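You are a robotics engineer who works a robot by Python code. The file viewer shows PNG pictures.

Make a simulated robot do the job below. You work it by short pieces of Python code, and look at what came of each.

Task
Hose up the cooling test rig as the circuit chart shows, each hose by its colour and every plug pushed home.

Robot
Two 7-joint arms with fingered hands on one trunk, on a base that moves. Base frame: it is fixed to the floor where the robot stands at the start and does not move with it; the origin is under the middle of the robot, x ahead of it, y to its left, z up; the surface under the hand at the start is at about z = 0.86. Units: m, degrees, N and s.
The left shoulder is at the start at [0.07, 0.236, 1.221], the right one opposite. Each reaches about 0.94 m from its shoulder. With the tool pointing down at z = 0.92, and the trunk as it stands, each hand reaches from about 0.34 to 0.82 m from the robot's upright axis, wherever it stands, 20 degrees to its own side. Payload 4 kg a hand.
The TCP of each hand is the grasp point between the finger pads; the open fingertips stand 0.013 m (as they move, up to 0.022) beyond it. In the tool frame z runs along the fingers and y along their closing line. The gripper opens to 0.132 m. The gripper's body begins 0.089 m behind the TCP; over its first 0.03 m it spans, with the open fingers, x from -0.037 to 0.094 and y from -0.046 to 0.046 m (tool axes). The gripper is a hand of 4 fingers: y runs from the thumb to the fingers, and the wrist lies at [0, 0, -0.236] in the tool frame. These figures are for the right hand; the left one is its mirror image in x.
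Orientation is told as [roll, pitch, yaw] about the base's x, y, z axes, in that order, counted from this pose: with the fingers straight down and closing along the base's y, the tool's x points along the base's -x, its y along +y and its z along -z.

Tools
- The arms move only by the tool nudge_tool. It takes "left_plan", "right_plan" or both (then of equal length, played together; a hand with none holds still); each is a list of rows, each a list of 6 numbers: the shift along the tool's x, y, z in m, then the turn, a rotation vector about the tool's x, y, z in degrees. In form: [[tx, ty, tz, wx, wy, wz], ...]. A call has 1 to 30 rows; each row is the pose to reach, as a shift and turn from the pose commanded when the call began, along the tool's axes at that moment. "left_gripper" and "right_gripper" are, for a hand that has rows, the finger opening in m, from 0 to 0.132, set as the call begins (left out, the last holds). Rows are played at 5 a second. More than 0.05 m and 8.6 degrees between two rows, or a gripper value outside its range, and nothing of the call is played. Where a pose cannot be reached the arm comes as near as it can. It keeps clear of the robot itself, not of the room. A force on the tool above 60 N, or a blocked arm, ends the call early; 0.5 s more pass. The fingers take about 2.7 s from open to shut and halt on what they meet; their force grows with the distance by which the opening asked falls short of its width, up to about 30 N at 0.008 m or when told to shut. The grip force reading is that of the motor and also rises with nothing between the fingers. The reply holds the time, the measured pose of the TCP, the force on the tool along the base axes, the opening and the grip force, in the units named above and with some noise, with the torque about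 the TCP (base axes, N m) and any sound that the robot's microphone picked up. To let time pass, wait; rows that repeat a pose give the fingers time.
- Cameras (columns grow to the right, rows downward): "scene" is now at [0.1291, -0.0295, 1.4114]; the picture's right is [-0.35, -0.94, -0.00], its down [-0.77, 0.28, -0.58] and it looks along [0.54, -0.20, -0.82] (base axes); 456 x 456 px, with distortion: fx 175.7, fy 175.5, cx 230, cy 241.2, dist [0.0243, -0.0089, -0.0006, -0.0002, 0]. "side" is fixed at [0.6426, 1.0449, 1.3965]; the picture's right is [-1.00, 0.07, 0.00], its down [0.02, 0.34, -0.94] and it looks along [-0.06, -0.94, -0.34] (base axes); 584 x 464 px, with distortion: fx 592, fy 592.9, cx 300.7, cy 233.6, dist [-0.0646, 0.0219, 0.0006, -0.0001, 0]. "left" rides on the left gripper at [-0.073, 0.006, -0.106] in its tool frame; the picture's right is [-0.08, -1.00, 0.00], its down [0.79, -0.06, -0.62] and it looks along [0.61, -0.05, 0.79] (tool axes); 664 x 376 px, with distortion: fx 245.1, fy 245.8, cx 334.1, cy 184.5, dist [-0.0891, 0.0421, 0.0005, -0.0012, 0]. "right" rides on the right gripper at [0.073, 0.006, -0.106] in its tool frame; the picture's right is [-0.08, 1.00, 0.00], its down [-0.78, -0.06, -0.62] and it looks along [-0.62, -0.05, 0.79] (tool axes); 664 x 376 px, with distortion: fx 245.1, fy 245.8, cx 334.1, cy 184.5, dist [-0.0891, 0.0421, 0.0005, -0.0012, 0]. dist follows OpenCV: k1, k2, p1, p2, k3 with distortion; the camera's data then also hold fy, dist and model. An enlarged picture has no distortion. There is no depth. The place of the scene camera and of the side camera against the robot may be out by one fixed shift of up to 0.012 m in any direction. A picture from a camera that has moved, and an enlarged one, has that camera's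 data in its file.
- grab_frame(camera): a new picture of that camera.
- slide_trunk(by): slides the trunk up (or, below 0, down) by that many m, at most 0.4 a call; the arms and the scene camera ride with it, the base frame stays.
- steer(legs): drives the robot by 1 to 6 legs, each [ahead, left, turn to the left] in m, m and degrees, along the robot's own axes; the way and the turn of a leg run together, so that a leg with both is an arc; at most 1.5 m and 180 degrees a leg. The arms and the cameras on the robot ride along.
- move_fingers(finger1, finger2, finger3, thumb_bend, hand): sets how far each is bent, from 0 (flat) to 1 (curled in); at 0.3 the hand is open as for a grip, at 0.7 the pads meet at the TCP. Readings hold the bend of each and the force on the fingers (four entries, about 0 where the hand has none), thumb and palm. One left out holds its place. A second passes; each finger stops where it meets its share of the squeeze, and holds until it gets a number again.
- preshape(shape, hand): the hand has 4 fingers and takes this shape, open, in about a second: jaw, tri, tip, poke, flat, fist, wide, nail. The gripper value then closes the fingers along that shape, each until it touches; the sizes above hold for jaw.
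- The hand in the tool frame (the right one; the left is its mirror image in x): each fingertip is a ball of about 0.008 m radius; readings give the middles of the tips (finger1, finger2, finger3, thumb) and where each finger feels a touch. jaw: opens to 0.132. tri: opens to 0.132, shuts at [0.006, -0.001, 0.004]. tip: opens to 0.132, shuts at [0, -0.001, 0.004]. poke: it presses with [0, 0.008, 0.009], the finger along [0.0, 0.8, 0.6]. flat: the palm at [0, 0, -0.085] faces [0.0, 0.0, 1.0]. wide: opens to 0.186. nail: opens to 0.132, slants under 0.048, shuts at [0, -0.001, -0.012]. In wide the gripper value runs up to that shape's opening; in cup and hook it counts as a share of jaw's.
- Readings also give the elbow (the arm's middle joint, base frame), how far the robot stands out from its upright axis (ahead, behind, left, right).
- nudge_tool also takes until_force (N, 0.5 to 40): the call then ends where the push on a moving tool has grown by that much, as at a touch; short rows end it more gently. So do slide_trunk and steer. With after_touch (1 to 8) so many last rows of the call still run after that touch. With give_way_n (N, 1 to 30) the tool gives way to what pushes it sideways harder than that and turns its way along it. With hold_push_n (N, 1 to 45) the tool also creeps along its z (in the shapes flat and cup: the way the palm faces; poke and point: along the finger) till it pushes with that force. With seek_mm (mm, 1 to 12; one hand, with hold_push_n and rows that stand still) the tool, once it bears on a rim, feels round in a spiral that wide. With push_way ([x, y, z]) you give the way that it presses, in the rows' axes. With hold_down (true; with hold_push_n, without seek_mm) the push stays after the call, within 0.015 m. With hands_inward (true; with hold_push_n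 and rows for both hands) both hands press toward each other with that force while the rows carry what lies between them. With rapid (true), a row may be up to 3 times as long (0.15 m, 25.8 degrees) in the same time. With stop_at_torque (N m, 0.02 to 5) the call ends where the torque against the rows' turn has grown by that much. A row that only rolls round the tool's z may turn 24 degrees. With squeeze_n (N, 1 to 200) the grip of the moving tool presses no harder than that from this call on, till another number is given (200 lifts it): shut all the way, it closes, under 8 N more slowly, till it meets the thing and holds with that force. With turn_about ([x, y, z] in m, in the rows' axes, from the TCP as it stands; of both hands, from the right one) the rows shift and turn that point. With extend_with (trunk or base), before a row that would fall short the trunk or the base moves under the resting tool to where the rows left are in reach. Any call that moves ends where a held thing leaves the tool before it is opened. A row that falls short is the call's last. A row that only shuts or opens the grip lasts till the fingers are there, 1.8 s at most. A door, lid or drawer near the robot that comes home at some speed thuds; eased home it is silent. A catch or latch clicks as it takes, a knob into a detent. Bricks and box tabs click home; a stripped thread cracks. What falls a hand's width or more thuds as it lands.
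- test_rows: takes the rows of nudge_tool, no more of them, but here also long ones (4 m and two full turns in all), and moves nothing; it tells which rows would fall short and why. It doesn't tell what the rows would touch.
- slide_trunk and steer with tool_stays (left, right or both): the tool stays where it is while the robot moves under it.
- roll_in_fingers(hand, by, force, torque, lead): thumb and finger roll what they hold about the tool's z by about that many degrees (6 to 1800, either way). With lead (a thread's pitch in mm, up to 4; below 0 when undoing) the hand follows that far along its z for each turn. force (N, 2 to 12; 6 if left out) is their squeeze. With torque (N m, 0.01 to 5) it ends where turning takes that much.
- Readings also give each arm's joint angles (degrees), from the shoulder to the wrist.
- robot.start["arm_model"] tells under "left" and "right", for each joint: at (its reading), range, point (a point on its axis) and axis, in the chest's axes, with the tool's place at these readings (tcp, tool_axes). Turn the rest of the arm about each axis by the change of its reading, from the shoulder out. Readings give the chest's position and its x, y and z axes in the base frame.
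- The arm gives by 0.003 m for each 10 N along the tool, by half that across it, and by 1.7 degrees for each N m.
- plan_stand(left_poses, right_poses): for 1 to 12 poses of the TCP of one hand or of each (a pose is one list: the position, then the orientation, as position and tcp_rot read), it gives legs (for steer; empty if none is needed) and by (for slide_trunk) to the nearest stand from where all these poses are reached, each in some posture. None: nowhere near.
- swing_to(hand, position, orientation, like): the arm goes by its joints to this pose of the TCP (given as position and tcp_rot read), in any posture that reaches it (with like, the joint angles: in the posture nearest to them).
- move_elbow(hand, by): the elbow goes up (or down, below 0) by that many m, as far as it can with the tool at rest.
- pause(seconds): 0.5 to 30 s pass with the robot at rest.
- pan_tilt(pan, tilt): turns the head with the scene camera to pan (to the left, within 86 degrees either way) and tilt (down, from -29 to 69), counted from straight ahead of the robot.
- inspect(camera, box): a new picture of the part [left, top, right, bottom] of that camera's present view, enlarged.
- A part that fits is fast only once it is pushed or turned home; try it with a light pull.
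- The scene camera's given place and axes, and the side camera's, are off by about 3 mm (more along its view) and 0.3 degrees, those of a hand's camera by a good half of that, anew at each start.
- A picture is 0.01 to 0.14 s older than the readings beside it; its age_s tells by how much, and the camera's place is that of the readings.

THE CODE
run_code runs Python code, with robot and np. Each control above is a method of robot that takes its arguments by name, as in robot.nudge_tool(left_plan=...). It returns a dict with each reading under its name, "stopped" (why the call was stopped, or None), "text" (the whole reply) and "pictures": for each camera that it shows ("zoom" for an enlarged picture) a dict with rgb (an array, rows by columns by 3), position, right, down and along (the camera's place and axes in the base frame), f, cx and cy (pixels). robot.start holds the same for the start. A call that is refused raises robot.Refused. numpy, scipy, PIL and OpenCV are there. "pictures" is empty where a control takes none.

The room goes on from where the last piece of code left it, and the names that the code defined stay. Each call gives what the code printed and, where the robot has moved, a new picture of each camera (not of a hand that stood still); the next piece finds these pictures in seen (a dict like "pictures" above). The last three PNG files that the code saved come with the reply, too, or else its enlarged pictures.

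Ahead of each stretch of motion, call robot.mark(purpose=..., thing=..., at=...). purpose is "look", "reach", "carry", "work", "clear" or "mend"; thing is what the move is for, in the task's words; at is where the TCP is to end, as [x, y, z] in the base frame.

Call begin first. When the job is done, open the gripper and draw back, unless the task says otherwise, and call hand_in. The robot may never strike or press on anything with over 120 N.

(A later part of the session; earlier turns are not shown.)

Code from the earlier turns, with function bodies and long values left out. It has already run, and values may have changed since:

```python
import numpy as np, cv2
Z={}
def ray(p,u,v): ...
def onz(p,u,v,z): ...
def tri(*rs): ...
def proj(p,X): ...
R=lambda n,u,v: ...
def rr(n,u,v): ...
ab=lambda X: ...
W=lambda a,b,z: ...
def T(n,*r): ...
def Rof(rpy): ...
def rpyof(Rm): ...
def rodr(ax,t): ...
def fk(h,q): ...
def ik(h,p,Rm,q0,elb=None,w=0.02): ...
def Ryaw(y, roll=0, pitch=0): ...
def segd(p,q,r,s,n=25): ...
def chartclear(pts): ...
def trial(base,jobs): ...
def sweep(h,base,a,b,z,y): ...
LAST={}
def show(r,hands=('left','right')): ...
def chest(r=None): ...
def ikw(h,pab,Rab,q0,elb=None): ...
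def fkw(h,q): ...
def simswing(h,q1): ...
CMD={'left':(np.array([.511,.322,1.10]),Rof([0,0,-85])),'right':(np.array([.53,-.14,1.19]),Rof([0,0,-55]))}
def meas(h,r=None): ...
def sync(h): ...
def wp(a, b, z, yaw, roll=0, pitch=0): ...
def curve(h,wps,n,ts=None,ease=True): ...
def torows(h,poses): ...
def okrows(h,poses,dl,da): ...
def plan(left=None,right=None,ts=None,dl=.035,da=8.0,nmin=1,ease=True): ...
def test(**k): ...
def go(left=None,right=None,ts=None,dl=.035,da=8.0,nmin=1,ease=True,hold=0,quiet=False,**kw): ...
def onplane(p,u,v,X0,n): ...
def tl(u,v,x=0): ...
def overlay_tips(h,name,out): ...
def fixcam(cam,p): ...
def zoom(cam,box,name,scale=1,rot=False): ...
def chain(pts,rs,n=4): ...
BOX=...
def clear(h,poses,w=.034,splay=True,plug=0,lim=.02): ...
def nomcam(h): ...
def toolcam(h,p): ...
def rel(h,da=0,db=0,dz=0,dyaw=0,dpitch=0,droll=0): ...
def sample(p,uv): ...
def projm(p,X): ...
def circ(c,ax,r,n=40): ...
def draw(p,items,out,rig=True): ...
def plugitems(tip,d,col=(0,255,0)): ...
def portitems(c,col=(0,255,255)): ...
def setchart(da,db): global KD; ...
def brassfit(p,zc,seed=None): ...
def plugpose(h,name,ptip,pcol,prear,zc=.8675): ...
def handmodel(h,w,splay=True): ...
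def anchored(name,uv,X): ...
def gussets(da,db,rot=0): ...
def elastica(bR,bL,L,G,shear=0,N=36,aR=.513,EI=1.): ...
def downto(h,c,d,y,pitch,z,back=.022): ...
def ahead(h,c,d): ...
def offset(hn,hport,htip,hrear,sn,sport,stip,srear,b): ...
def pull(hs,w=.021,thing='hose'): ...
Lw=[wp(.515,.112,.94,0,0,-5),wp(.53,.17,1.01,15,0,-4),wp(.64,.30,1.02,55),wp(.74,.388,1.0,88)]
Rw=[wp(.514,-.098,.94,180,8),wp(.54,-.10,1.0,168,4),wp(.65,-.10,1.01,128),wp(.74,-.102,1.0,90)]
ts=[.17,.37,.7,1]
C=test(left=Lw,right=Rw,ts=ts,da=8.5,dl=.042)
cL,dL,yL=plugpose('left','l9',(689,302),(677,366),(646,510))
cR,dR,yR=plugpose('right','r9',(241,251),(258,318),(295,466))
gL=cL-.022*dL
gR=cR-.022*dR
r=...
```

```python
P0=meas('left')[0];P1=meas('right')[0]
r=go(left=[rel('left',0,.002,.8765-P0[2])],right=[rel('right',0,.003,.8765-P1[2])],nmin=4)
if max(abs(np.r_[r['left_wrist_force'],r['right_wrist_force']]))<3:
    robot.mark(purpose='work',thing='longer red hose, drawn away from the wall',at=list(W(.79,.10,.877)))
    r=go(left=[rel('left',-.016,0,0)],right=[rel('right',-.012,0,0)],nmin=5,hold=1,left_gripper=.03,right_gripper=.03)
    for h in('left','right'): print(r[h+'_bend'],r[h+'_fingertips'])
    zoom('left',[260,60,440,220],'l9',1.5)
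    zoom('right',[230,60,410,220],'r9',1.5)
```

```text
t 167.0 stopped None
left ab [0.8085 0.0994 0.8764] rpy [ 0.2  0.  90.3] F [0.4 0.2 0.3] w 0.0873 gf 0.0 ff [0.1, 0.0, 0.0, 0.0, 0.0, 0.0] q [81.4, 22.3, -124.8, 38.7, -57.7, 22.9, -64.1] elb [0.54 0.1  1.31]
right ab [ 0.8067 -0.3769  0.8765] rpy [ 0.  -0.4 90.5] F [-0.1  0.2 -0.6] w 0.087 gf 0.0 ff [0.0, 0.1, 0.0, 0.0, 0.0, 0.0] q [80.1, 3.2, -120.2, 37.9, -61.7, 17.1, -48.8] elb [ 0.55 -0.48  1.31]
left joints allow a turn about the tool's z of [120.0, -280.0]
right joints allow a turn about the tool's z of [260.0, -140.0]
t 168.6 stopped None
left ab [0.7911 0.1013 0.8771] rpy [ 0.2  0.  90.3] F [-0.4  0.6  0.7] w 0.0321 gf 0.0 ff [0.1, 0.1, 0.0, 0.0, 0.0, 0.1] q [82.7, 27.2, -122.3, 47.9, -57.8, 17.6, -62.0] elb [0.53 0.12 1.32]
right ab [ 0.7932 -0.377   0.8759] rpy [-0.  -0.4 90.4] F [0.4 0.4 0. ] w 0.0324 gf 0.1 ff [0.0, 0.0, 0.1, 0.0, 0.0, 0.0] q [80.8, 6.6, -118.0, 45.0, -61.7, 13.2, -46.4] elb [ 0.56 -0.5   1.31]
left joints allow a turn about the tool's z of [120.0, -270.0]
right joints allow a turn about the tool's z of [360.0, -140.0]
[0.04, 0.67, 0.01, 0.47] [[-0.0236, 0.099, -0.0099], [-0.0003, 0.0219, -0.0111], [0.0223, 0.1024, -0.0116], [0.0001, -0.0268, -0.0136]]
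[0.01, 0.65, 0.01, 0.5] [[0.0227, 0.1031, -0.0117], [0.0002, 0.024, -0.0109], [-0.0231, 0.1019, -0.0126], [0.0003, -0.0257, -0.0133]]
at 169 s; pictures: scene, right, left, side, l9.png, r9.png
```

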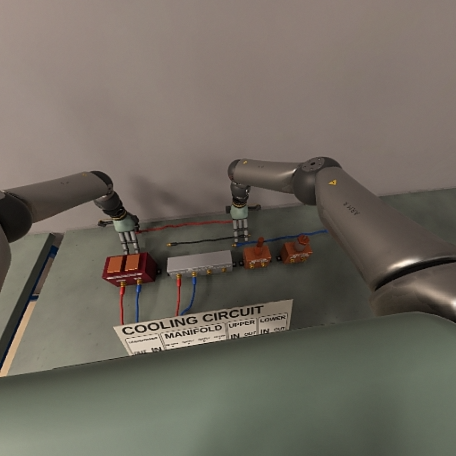

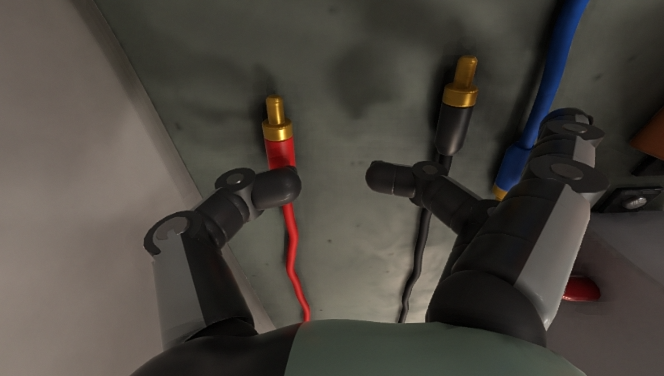

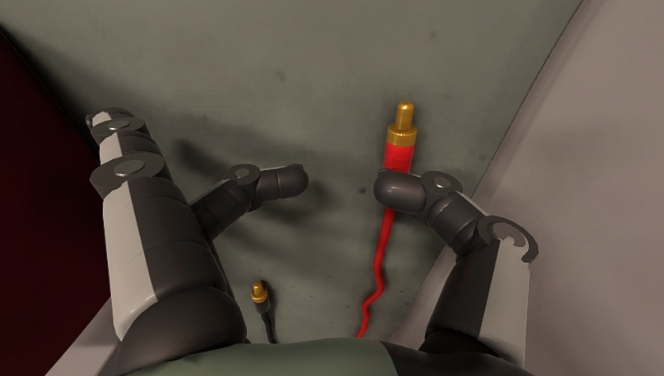

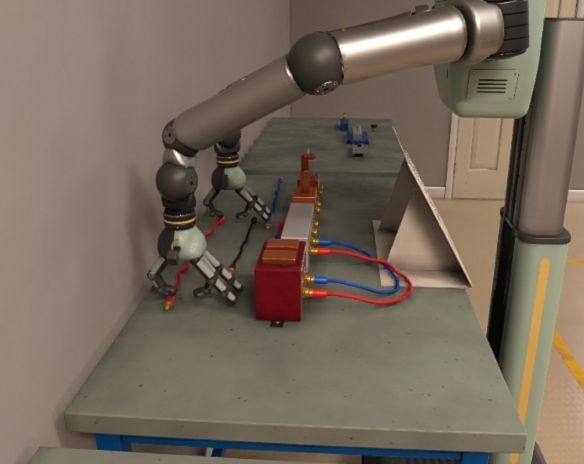

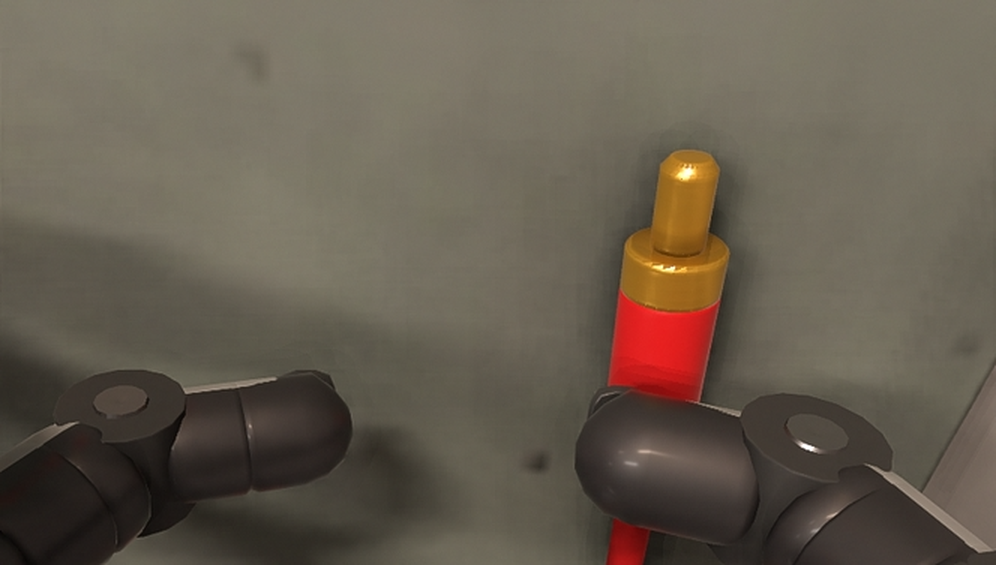

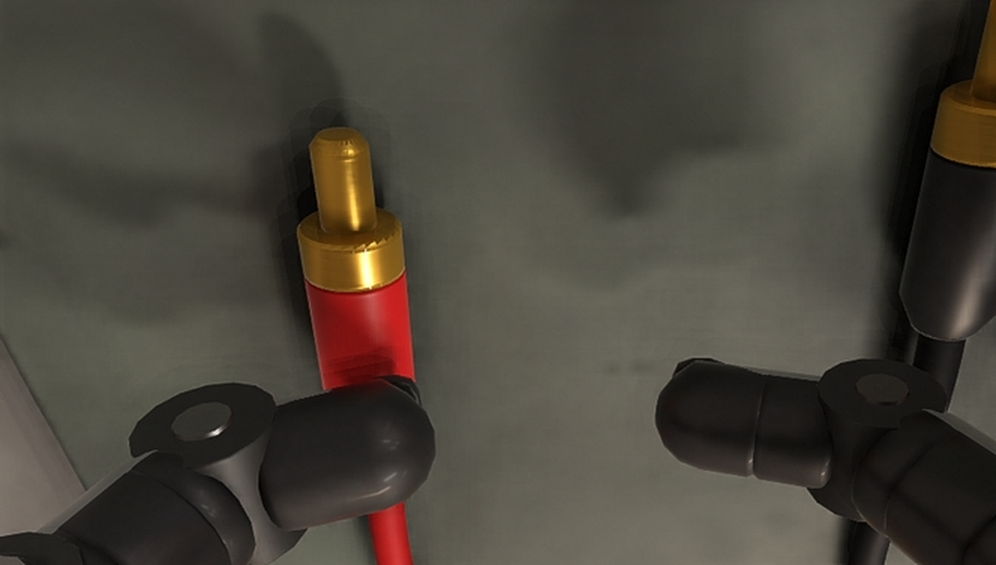

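```python
cL,dL,yL=plugpose('left','l9',(691,157),(677,249),(646,470))
cR,dR,yR=plugpose('right','r9',(338,135),(349,229),(378,440))
def target(h,c,d,y,back=.022,side=0):
    P0,Rm=meas(h);e=rpyof(Rm);g=c-back*d+[side,0,0];dy=(y-e[2]+90)%180-90
    print(h,'to',g,'dyaw',round(dy,1));return (g-P0)[:2],dy,P0[2]
(aL,bL),yl,zL=target('left',cL,dL,yL,side=-.005);(aR,bR),yr,zR=target('right',cR,dR,yR,side=-.005)
robot.mark(purpose='reach',thing='longer red hose, both plugs',at=list(W(.818,.10,.857)))
r=go(left=[rel('left',aL*.85,bL,0,yl),rel('left',aL,bL,-.004,yl),rel('left',aL,bL,.8575-zL,yl)],right=[rel('right',aR*.85,bR,0,yr),rel('right',aR,bR,-.004,yr),rel('right',aR,bR,.8575-zR,yr)],ts=[.45,.62,1],nmin=10,ease=False,until_force=4)
zoom('left',[260,80,420,240],'l9',1.3)
zoom('right',[250,80,410,240],'r9',1.3)
```

```text
left collar [0.8218 0.1201 0.8675] [0.8219 0.1212 0.8675] len 0.0569 yaw 97.0
right collar [ 0.8198 -0.4001  0.8675] [ 0.8192 -0.4     0.8675] len 0.0525 yaw -95.3
left to [0.8195 0.0988 0.8675] dyaw 6.7
right to [ 0.8165 -0.3781  0.8675] dyaw -5.7
t 171.3 stopped None
left ab [0.822  0.0977 0.8572] rpy [ 0.   0.  96.7] F [-0.2  0.2  2.5] w 0.0306 gf 0.1 ff [0.0, 0.5, 0.1, 0.1, 1.5, 0.0] q [75.8, 13.4, -132.0, 21.1, -55.1, 33.8, -59.2] elb [0.54 0.04 1.27]
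right ab [ 0.819  -0.3766  0.856 ] rpy [ 0.2 -0.4 84.8] F [-1.4  0.2  1.6] w 0.0288 gf 0.0 ff [0.4, 0.0, 0.3, 0.0, 0.6, 0.0] q [74.9, -6.3, -132.6, 18.5, -58.3, 31.4, -45.1] elb [ 0.54 -0.42  1.27]
left_touch [None, [-0.0003, 0.0184, -0.0036], None, [-0.0006, -0.0245, -0.0032]]
right_touch [[0.0223, 0.0882, -0.0161], None, [-0.0227, 0.101, -0.0026], [-0.0003, -0.0241, -0.0034]]
left joints allow a turn about the tool's z of [130.0, -230.0]
right joints allow a turn about the tool's z of [220.0, -140.0]
at 172 s; pictures: scene, right, left, side, l9.png, r9.png
```

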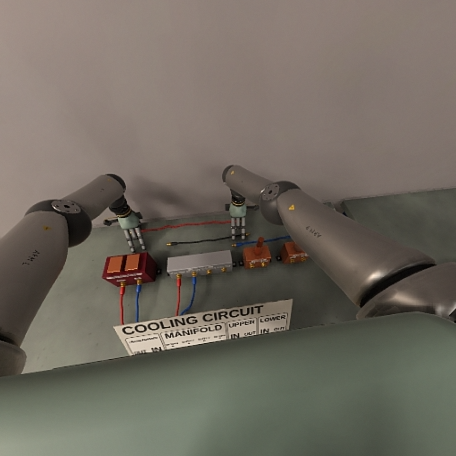

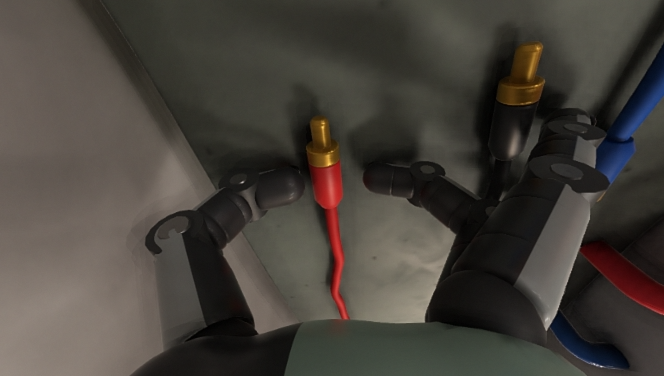

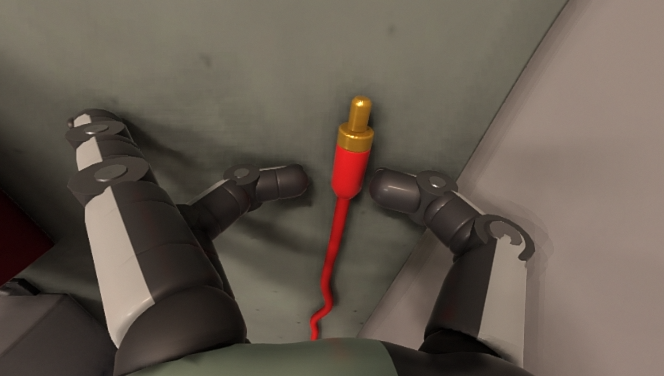

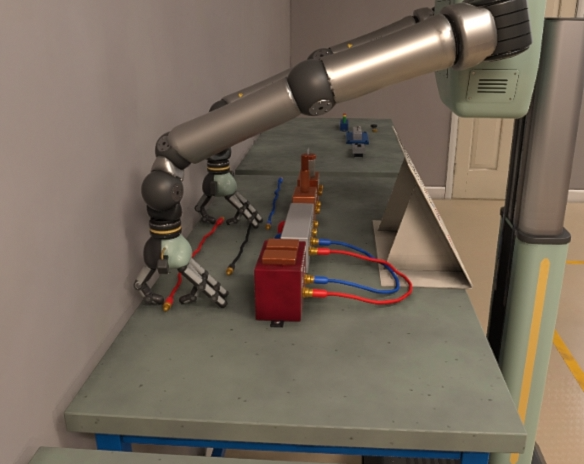

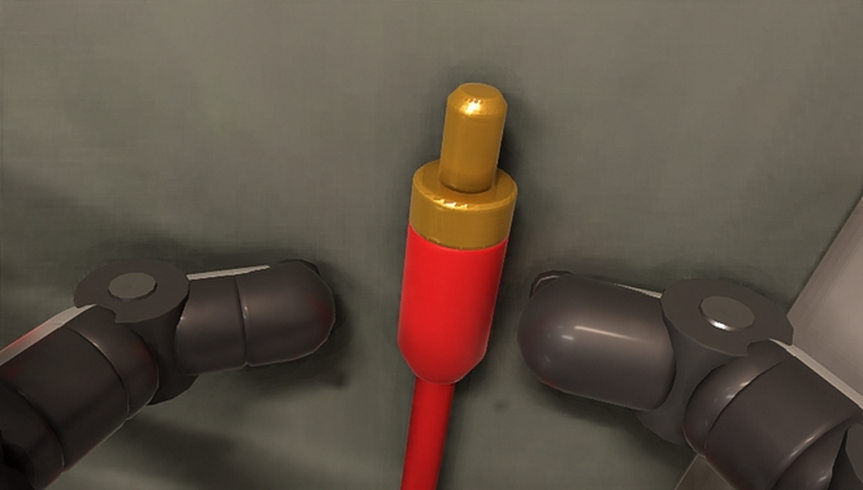

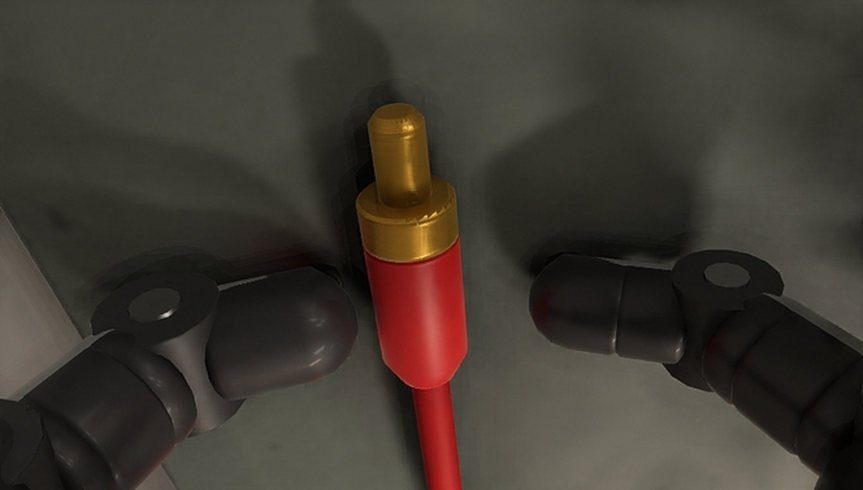

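```python
cL,dL,yL=plugpose('left','l9',(478,92),(465,182),(439,371));ahead('left',cL,dL)
cR,dR,yR=plugpose('right','r9',(396,112),(406,201),(429,374));ahead('right',cR,dR)
r=go(left=[rel('left',0,0,0)],right=[rel('right',0,.001,.0003)],nmin=2,hold=2,left_gripper=0,right_gripper=0,squeeze_n=9)
for h in('left','right'): print(r[h+'_bend'],r[h+'_fingertips'])
zoom('left',[260,80,420,240],'gl',1.3)
zoom('right',[250,80,410,240],'gr',1.3)
```

```text
left collar [0.8213 0.1206 0.8675] [0.8222 0.1201 0.8675] len 0.0503 yaw 96.5
left collar ahead 0.0226 side -0.0023
right collar [ 0.8207 -0.3971  0.8675] [ 0.8199 -0.397   0.8675] len 0.0483 yaw -95.1
right collar ahead 0.0202 side 0.003
t 175.8 stopped None
left ab [0.8212 0.0981 0.8589] rpy [-0.1  0.  96.7] F [0.6 0.4 1.4] w 0.0034 gf 7.7 ff [0.0, 0.8, 0.0, 0.0, 0.9, 0.0] q [75.9, 13.5, -131.8, 21.3, -55.1, 33.6, -59.3] elb [0.54 0.05 1.28]
right ab [ 0.8178 -0.3767  0.8566] rpy [ 0.5 -0.3 84.8] F [-1.5  0.9  1.4] w 0.0113 gf 9.1 ff [1.3, 5.7, 0.9, 0.0, 5.7, 0.0] q [75.0, -6.6, -133.1, 18.4, -58.2, 31.9, -44.7] elb [ 0.54 -0.42  1.27]
left_mean force [0.21, -0.19, 2.05]
left_touch [None, [-0.0001, 0.007, -0.0024], None, [-0.003, -0.0121, -0.007]]
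right_mean force [-0.19, 0.01, 2.32]
right_touch [[0.0233, 0.0985, -0.0024], [0.0003, 0.0048, -0.0126], [-0.0233, 0.0992, -0.0028], [-0.0001, -0.0101, -0.013]]
left joints allow a turn about the tool's z of [130.0, -230.0]
right joints allow a turn about the tool's z of [220.0, -140.0]
[0.0, 0.75, 0.01, 0.56] [[-0.023, 0.1027, -0.0121], [-0.0002, 0.0075, -0.0101], [0.0223, 0.1024, -0.0116], [0.0005, -0.0161, -0.0117]]
[0.04, 0.74, 0.05, 0.54] [[0.0224, 0.0989, -0.0092], [0.0001, 0.0095, -0.0117], [-0.0228, 0.099, -0.01], [0.0004, -0.0171, -0.0139]]
at 176 s; pictures: scene, right, left, side, gl.png, gr.png
```

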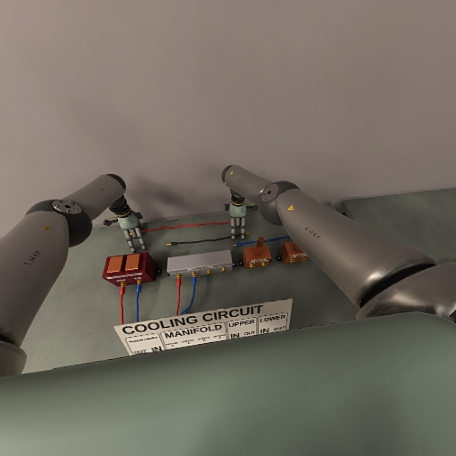

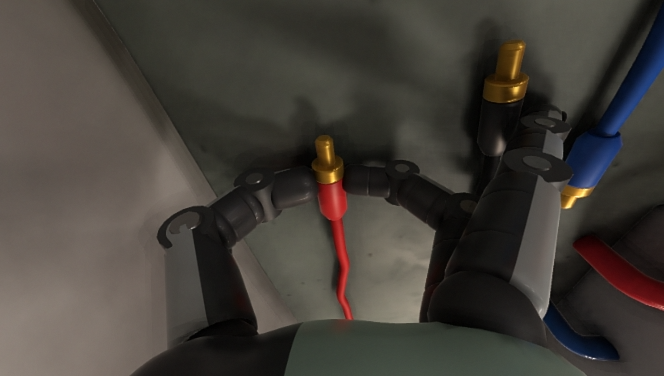

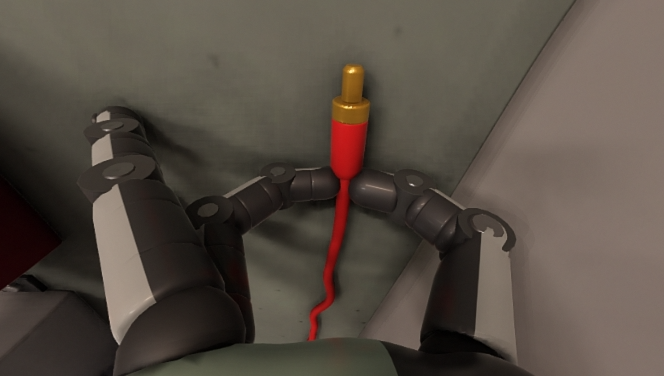

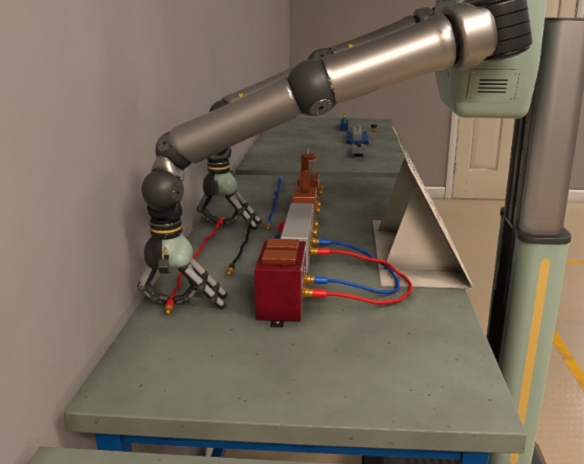

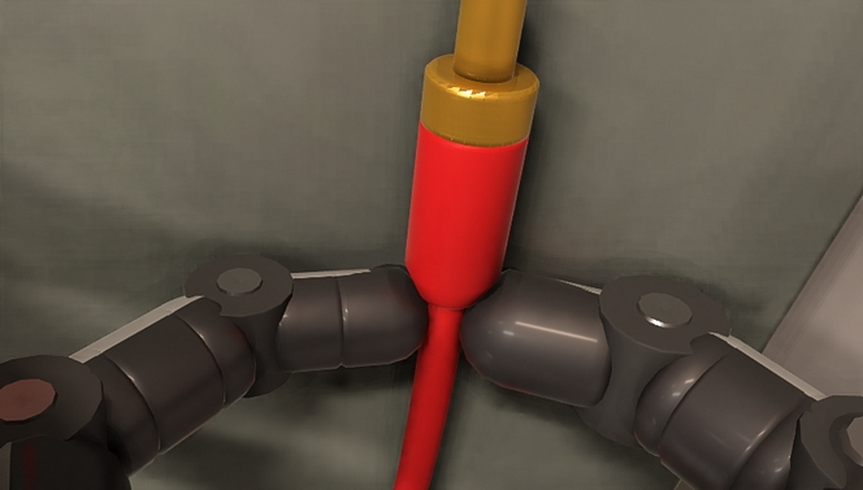

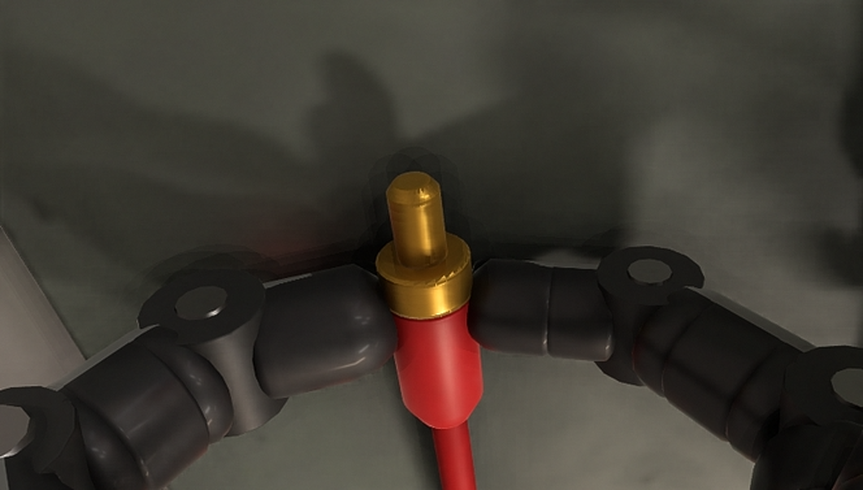

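```python
for c in ['scene','side']:
    r=robot.grab_frame(camera=c)
    from PIL import Image
    Image.fromarray(r['pictures'][c]['rgb']).resize((r['pictures'][c]['rgb'].shape[1]*2,r['pictures'][c]['rgb'].shape[0]*2)).save(f'{c}.png')
```

```text
at 176 s; pictures: scene.png, side.png
```

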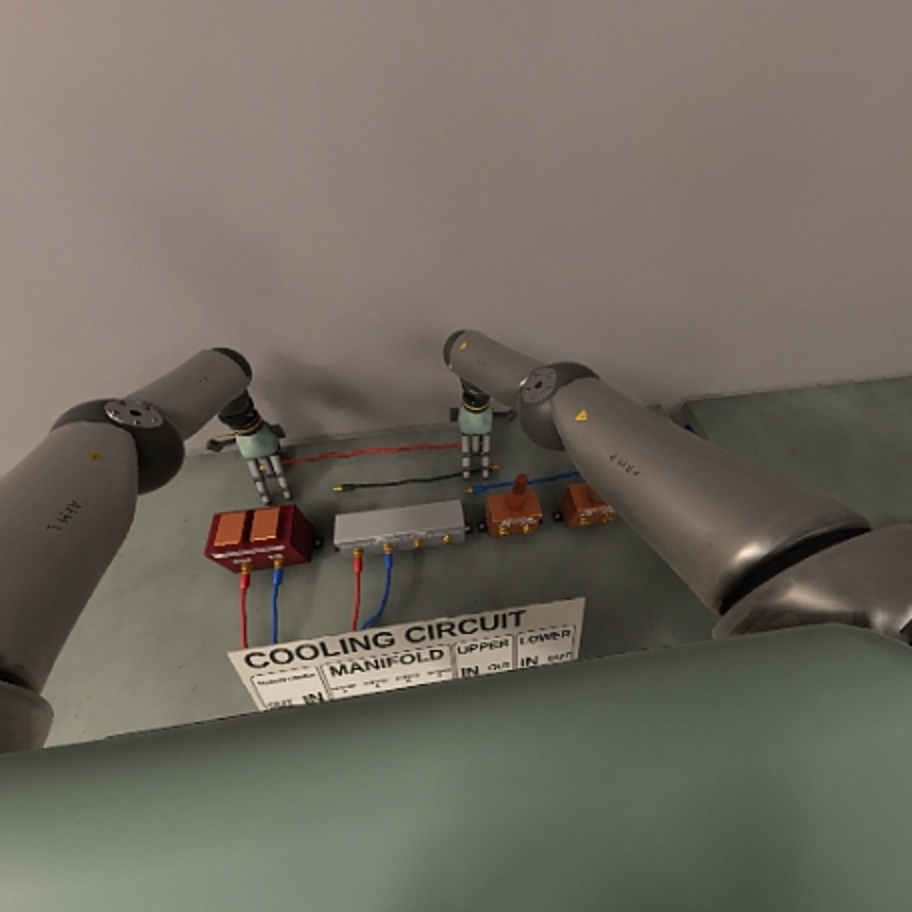

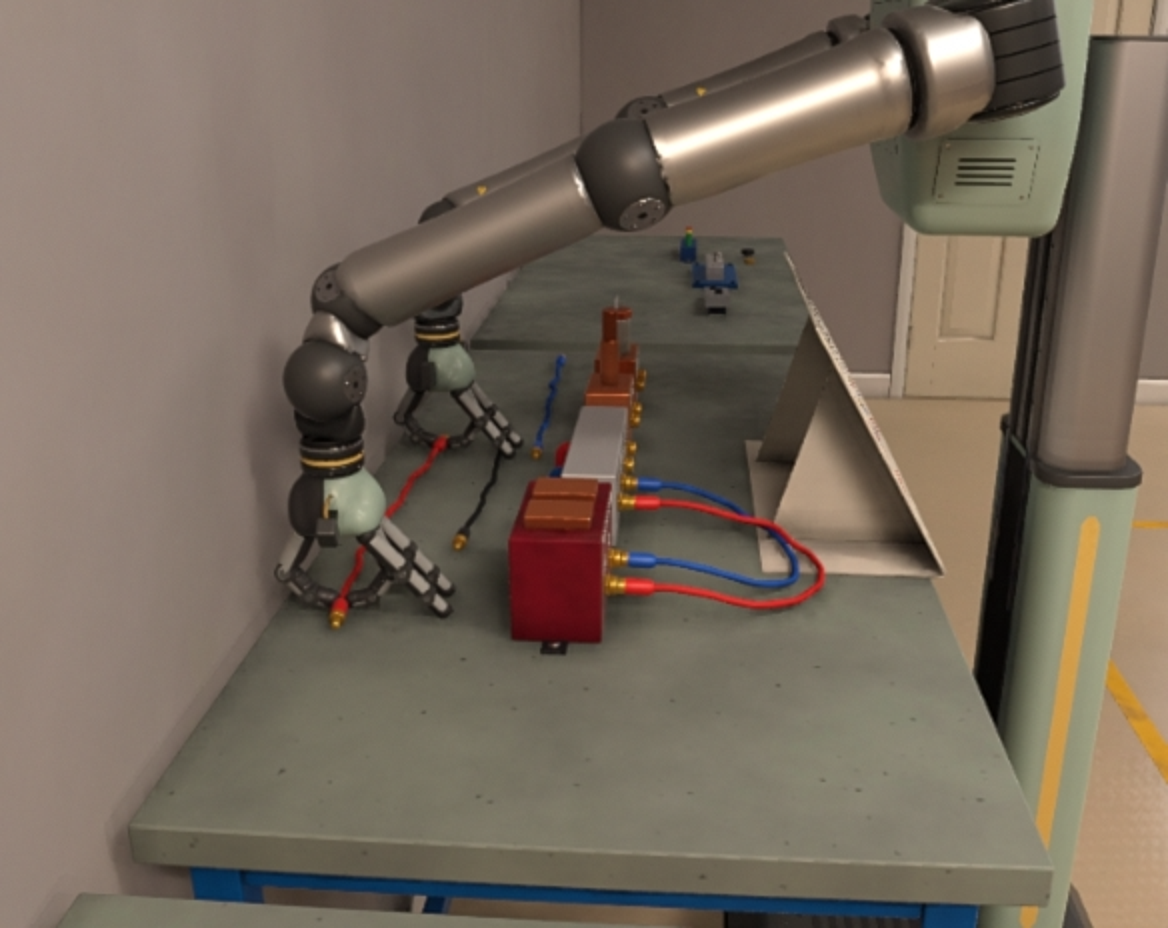

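```python
for h in ('left','right'):
    print(h, meas(h)[0], rpyof(meas(h)[1]), CMD[h][0], rpyof(CMD[h][1]), LAST[h+'_grip_width'], LAST[h+'_finger forces'], LAST[h+'_wrist_force'])
p=zoom('left',[230,110,450,330],'gl',1)
p=zoom('right',[214,110,434,330],'gr',1)
print(p['rgb'].shape)
```

```text
left [0.8212 0.0981 0.8589] [-0.1     0.     96.7185] [0.8192 0.0995 0.8558] [ 0.      0.     96.9303] 0.0034 [0.0, 0.8, 0.0, 0.0, 0.9, 0.0] [0.7, 0.3, 1.4]
right [ 0.8178 -0.3767  0.8566] [ 0.5    -0.3    84.8185] [ 0.8162 -0.3747  0.8577] [ 0.      0.     84.8433] 0.0113 [1.3, 5.7, 0.9, 0.0, 5.7, 0.0] [-1.4, 1.1, 1.4]
(377, 664, 3)
at 176 s; pictures: gl.png, gr.png
```

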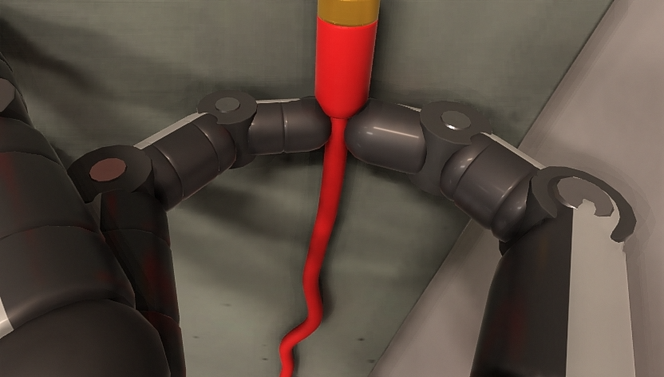

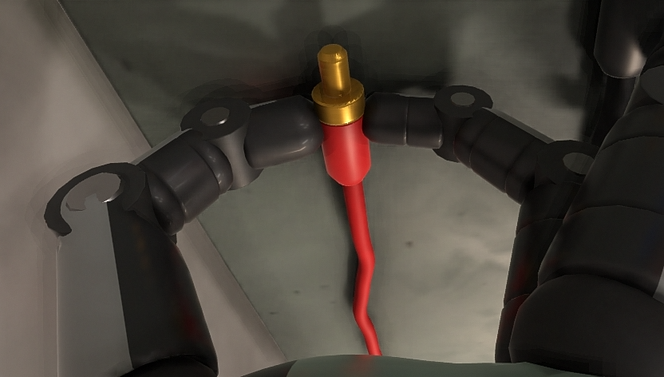

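```python
sync('left');sync('right')
robot.mark(purpose='mend',thing='red hose plugs (grip anew on the plug bodies)',at=list(W(.820,.110,.860)))
r=go(left=[rel('left',-.0003,.001,.002),rel('left',-.0016,.012,.0025)],right=[rel('right',0,.001,.003),rel('right',.0005,.0115,.0045)],nmin=6,left_gripper=.026,right_gripper=.026,squeeze_n=22)
p=zoom('left',[250,90,430,250],'gl',1.5)
p=zoom('right',[234,90,414,250],'gr',1.5)
```

```text
t 178.2 stopped None
left ab [0.8196 0.111  0.8586] rpy [ 0.   0.  96.7] F [-0.6 -0.3 -0.2] w 0.0261 gf 0.1 ff [0.1, 0.0, 0.0, 0.0, 0.1, 0.0] q [76.1, 14.8, -131.5, 21.8, -55.2, 33.5, -60.3] elb [0.54 0.05 1.28]
right ab [ 0.8201 -0.3637  0.8604] rpy [ 0.2 -0.2 84.9] F [-1.   1.   0.2] w 0.0268 gf 0.1 ff [0.0, 0.1, 0.0, 0.0, 0.0, 0.1] q [75.2, -7.9, -134.4, 18.0, -58.0, 32.9, -43.2] elb [ 0.54 -0.41  1.27]
left joints allow a turn about the tool's z of [130.0, -230.0]
right joints allow a turn about the tool's z of [210.0, -140.0]
at 178 s; pictures: scene, right, left, side, gl.png, gr.png
```

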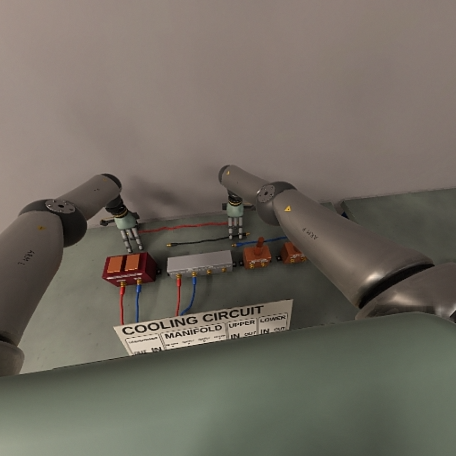

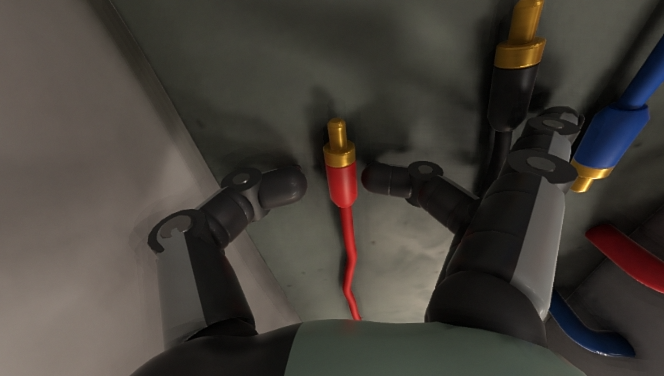

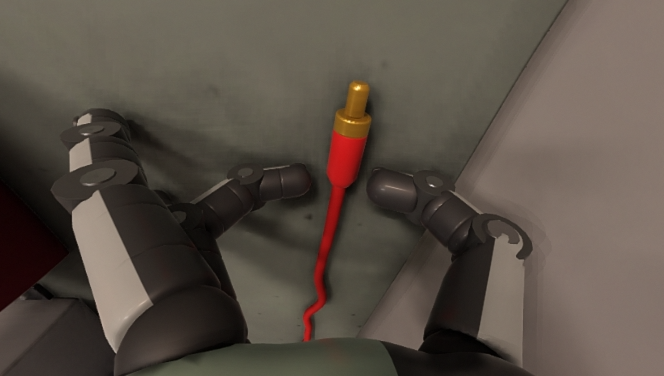

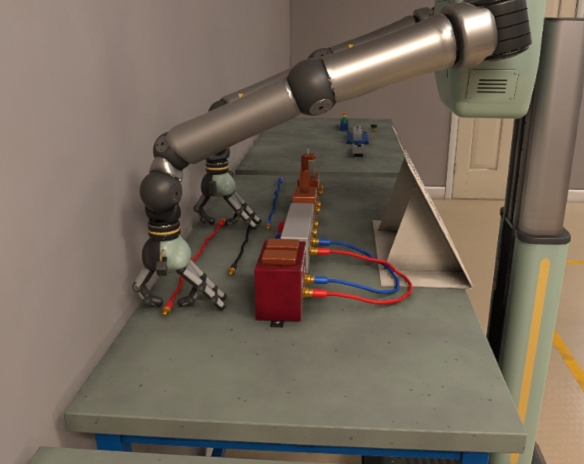

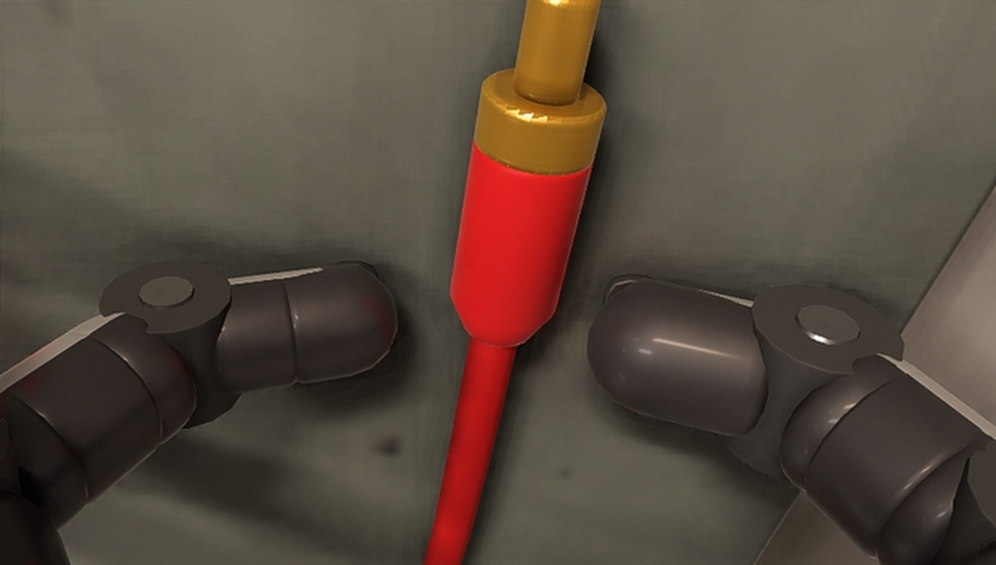

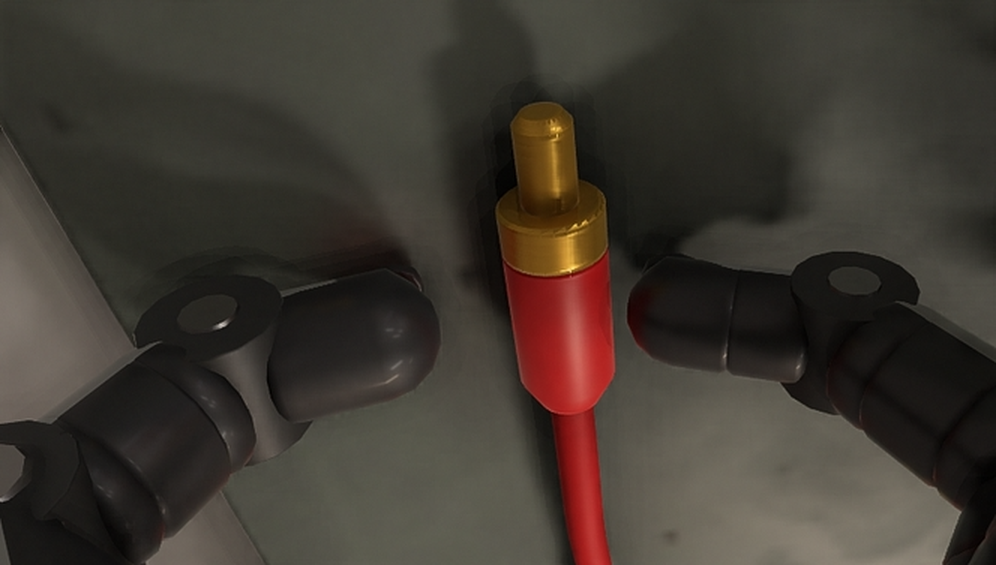

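```python
p=zoom('left',[250,70,440,210],'gl',1.5)
p=zoom('right',[234,100,414,230],'gr',1.5)
p=zoom('side',[130,190,270,330],'gs',1.5)
```

```text
at 178 s; pictures: gl.png, gr.png, gs.png
```

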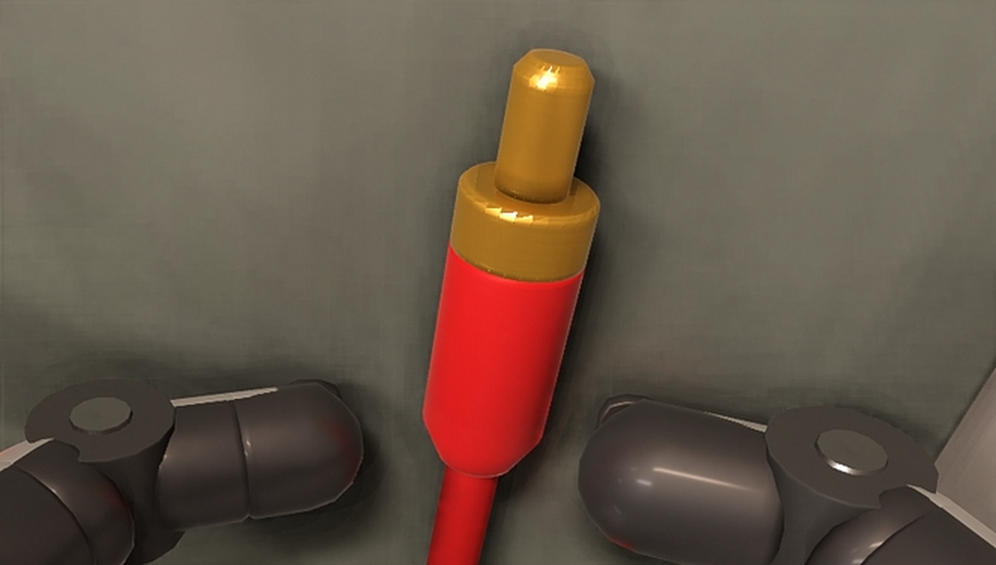

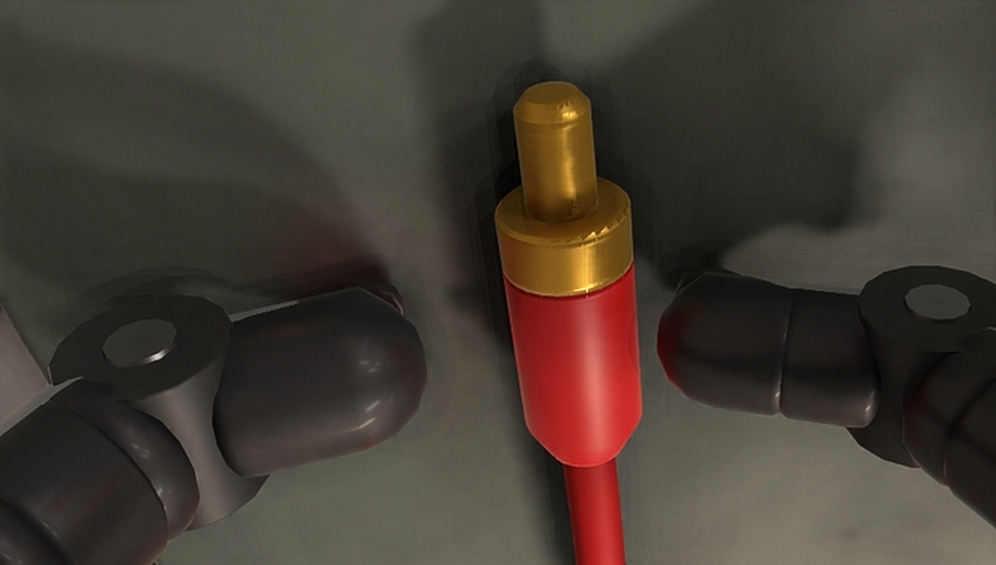

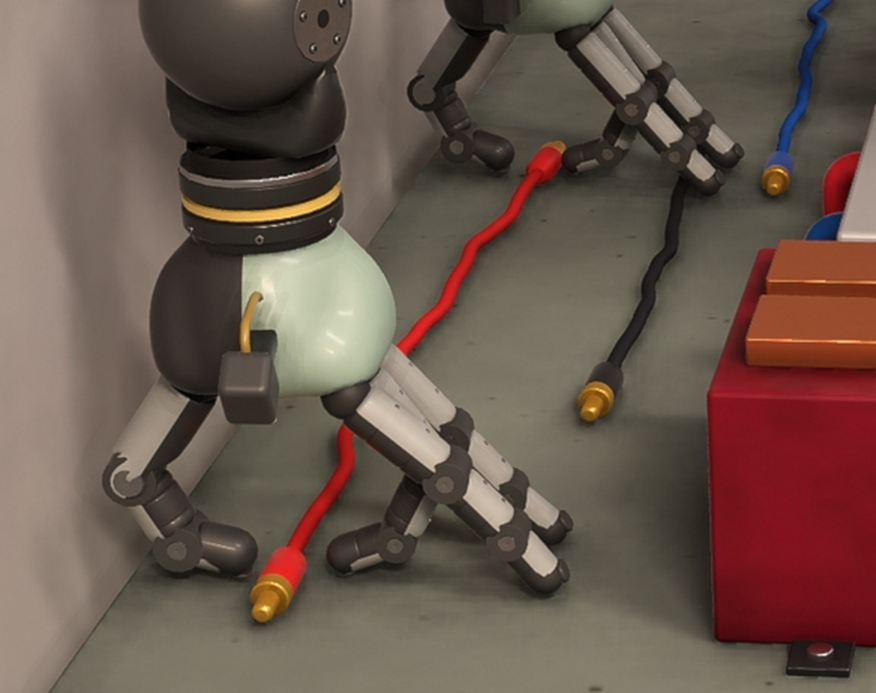

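```python
cl,dl_,yl=plugpose('left','gl',(554,58),(530,190),(472,462))
cr,dr_,yr=plugpose('right','gr',(551,93),(563,210),(589,448))
ahead('left',cl,dl_);ahead('right',cr,dr_)
for h in('left','right'):
    r=LAST
    print([ (k,r[k]) for k in r if k.startswith(h) and ('tip' in k or 'bend' in k)])
for h,n,pts in (('right','gr',[(497,215),(631,203)]),('left','gl',[(459,180),(600,205)])):
    A=[ab(onz(Z[n],u,v,.8675)) for u,v in pts];print(np.linalg.norm(A[0]-A[1]))
```

```text
left collar [0.819  0.1422 0.8675] [0.8186 0.1433 0.8675] len 0.0504 yaw 92.8
right collar [ 0.8137 -0.3789  0.8675] [ 0.814  -0.3788  0.8675] len 0.0487 yaw -93.5
left collar ahead 0.0318 side -0.0007
right collar ahead 0.0155 side -0.0054
[('left_bend', [0.02, 0.67, 0.03, 0.51]), ('left_fingertips', [[-0.0225, 0.102, -0.0122], [0.0001, 0.0217, -0.0098], [0.0226, 0.0992, -0.0097], [0.0, -0.023, -0.0117]])]
[('right_bend', [0.02, 0.67, 0.02, 0.51]), ('right_fingertips', [[0.0233, 0.1013, -0.0099], [0.0001, 0.0211, -0.0103], [-0.023, 0.101, -0.0112], [0.0005, -0.0235, -0.0123]])]
0.0146630334495922
0.01532516464505617
at 178 s; pictures: none, as the robot has not moved
```

```python
sync('left');sync('right')
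L=downto('left',cl,dl_,yl,0,.8577,back=.021)
Rr=downto('right',cr,dr_,yr,0,.8577,back=.021)
r=go(left=L,right=Rr,nmin=5)
p=zoom('left',[250,90,440,230],'gl',1.5)
p=zoom('right',[234,90,424,230],'gr',1.5)
```

```text
left shift [ 0.0002  0.0108 -0.0009] dyaw -3.9
right shift [-0.005   0.0058 -0.0027] dyaw 1.6
t 180.4 stopped None
left ab [0.8182 0.1227 0.8584] rpy [-0.2  0.  93.2] F [-0.4 -0.6 -0.3] w 0.0261 gf 0.1 ff [0.0, 0.1, 0.0, 0.0, 0.1, 0.0] q [76.7, 16.7, -131.4, 24.0, -54.5, 32.7, -63.7] elb [0.54 0.06 1.28]
right ab [ 0.8156 -0.3583  0.8581] rpy [ 0.1  0.  86.5] F [ 0.3 -0.9  0.2] w 0.0268 gf 0.1 ff [0.0, 0.0, 0.1, 0.0, 0.0, 0.0] q [75.4, -7.2, -130.2, 20.0, -59.7, 28.5, -46.0] elb [ 0.54 -0.41  1.27]
left joints allow a turn about the tool's z of [120.0, -240.0]
right joints allow a turn about the tool's z of [220.0, -140.0]
at 180 s; pictures: scene, right, left, side, gl.png, gr.png
```

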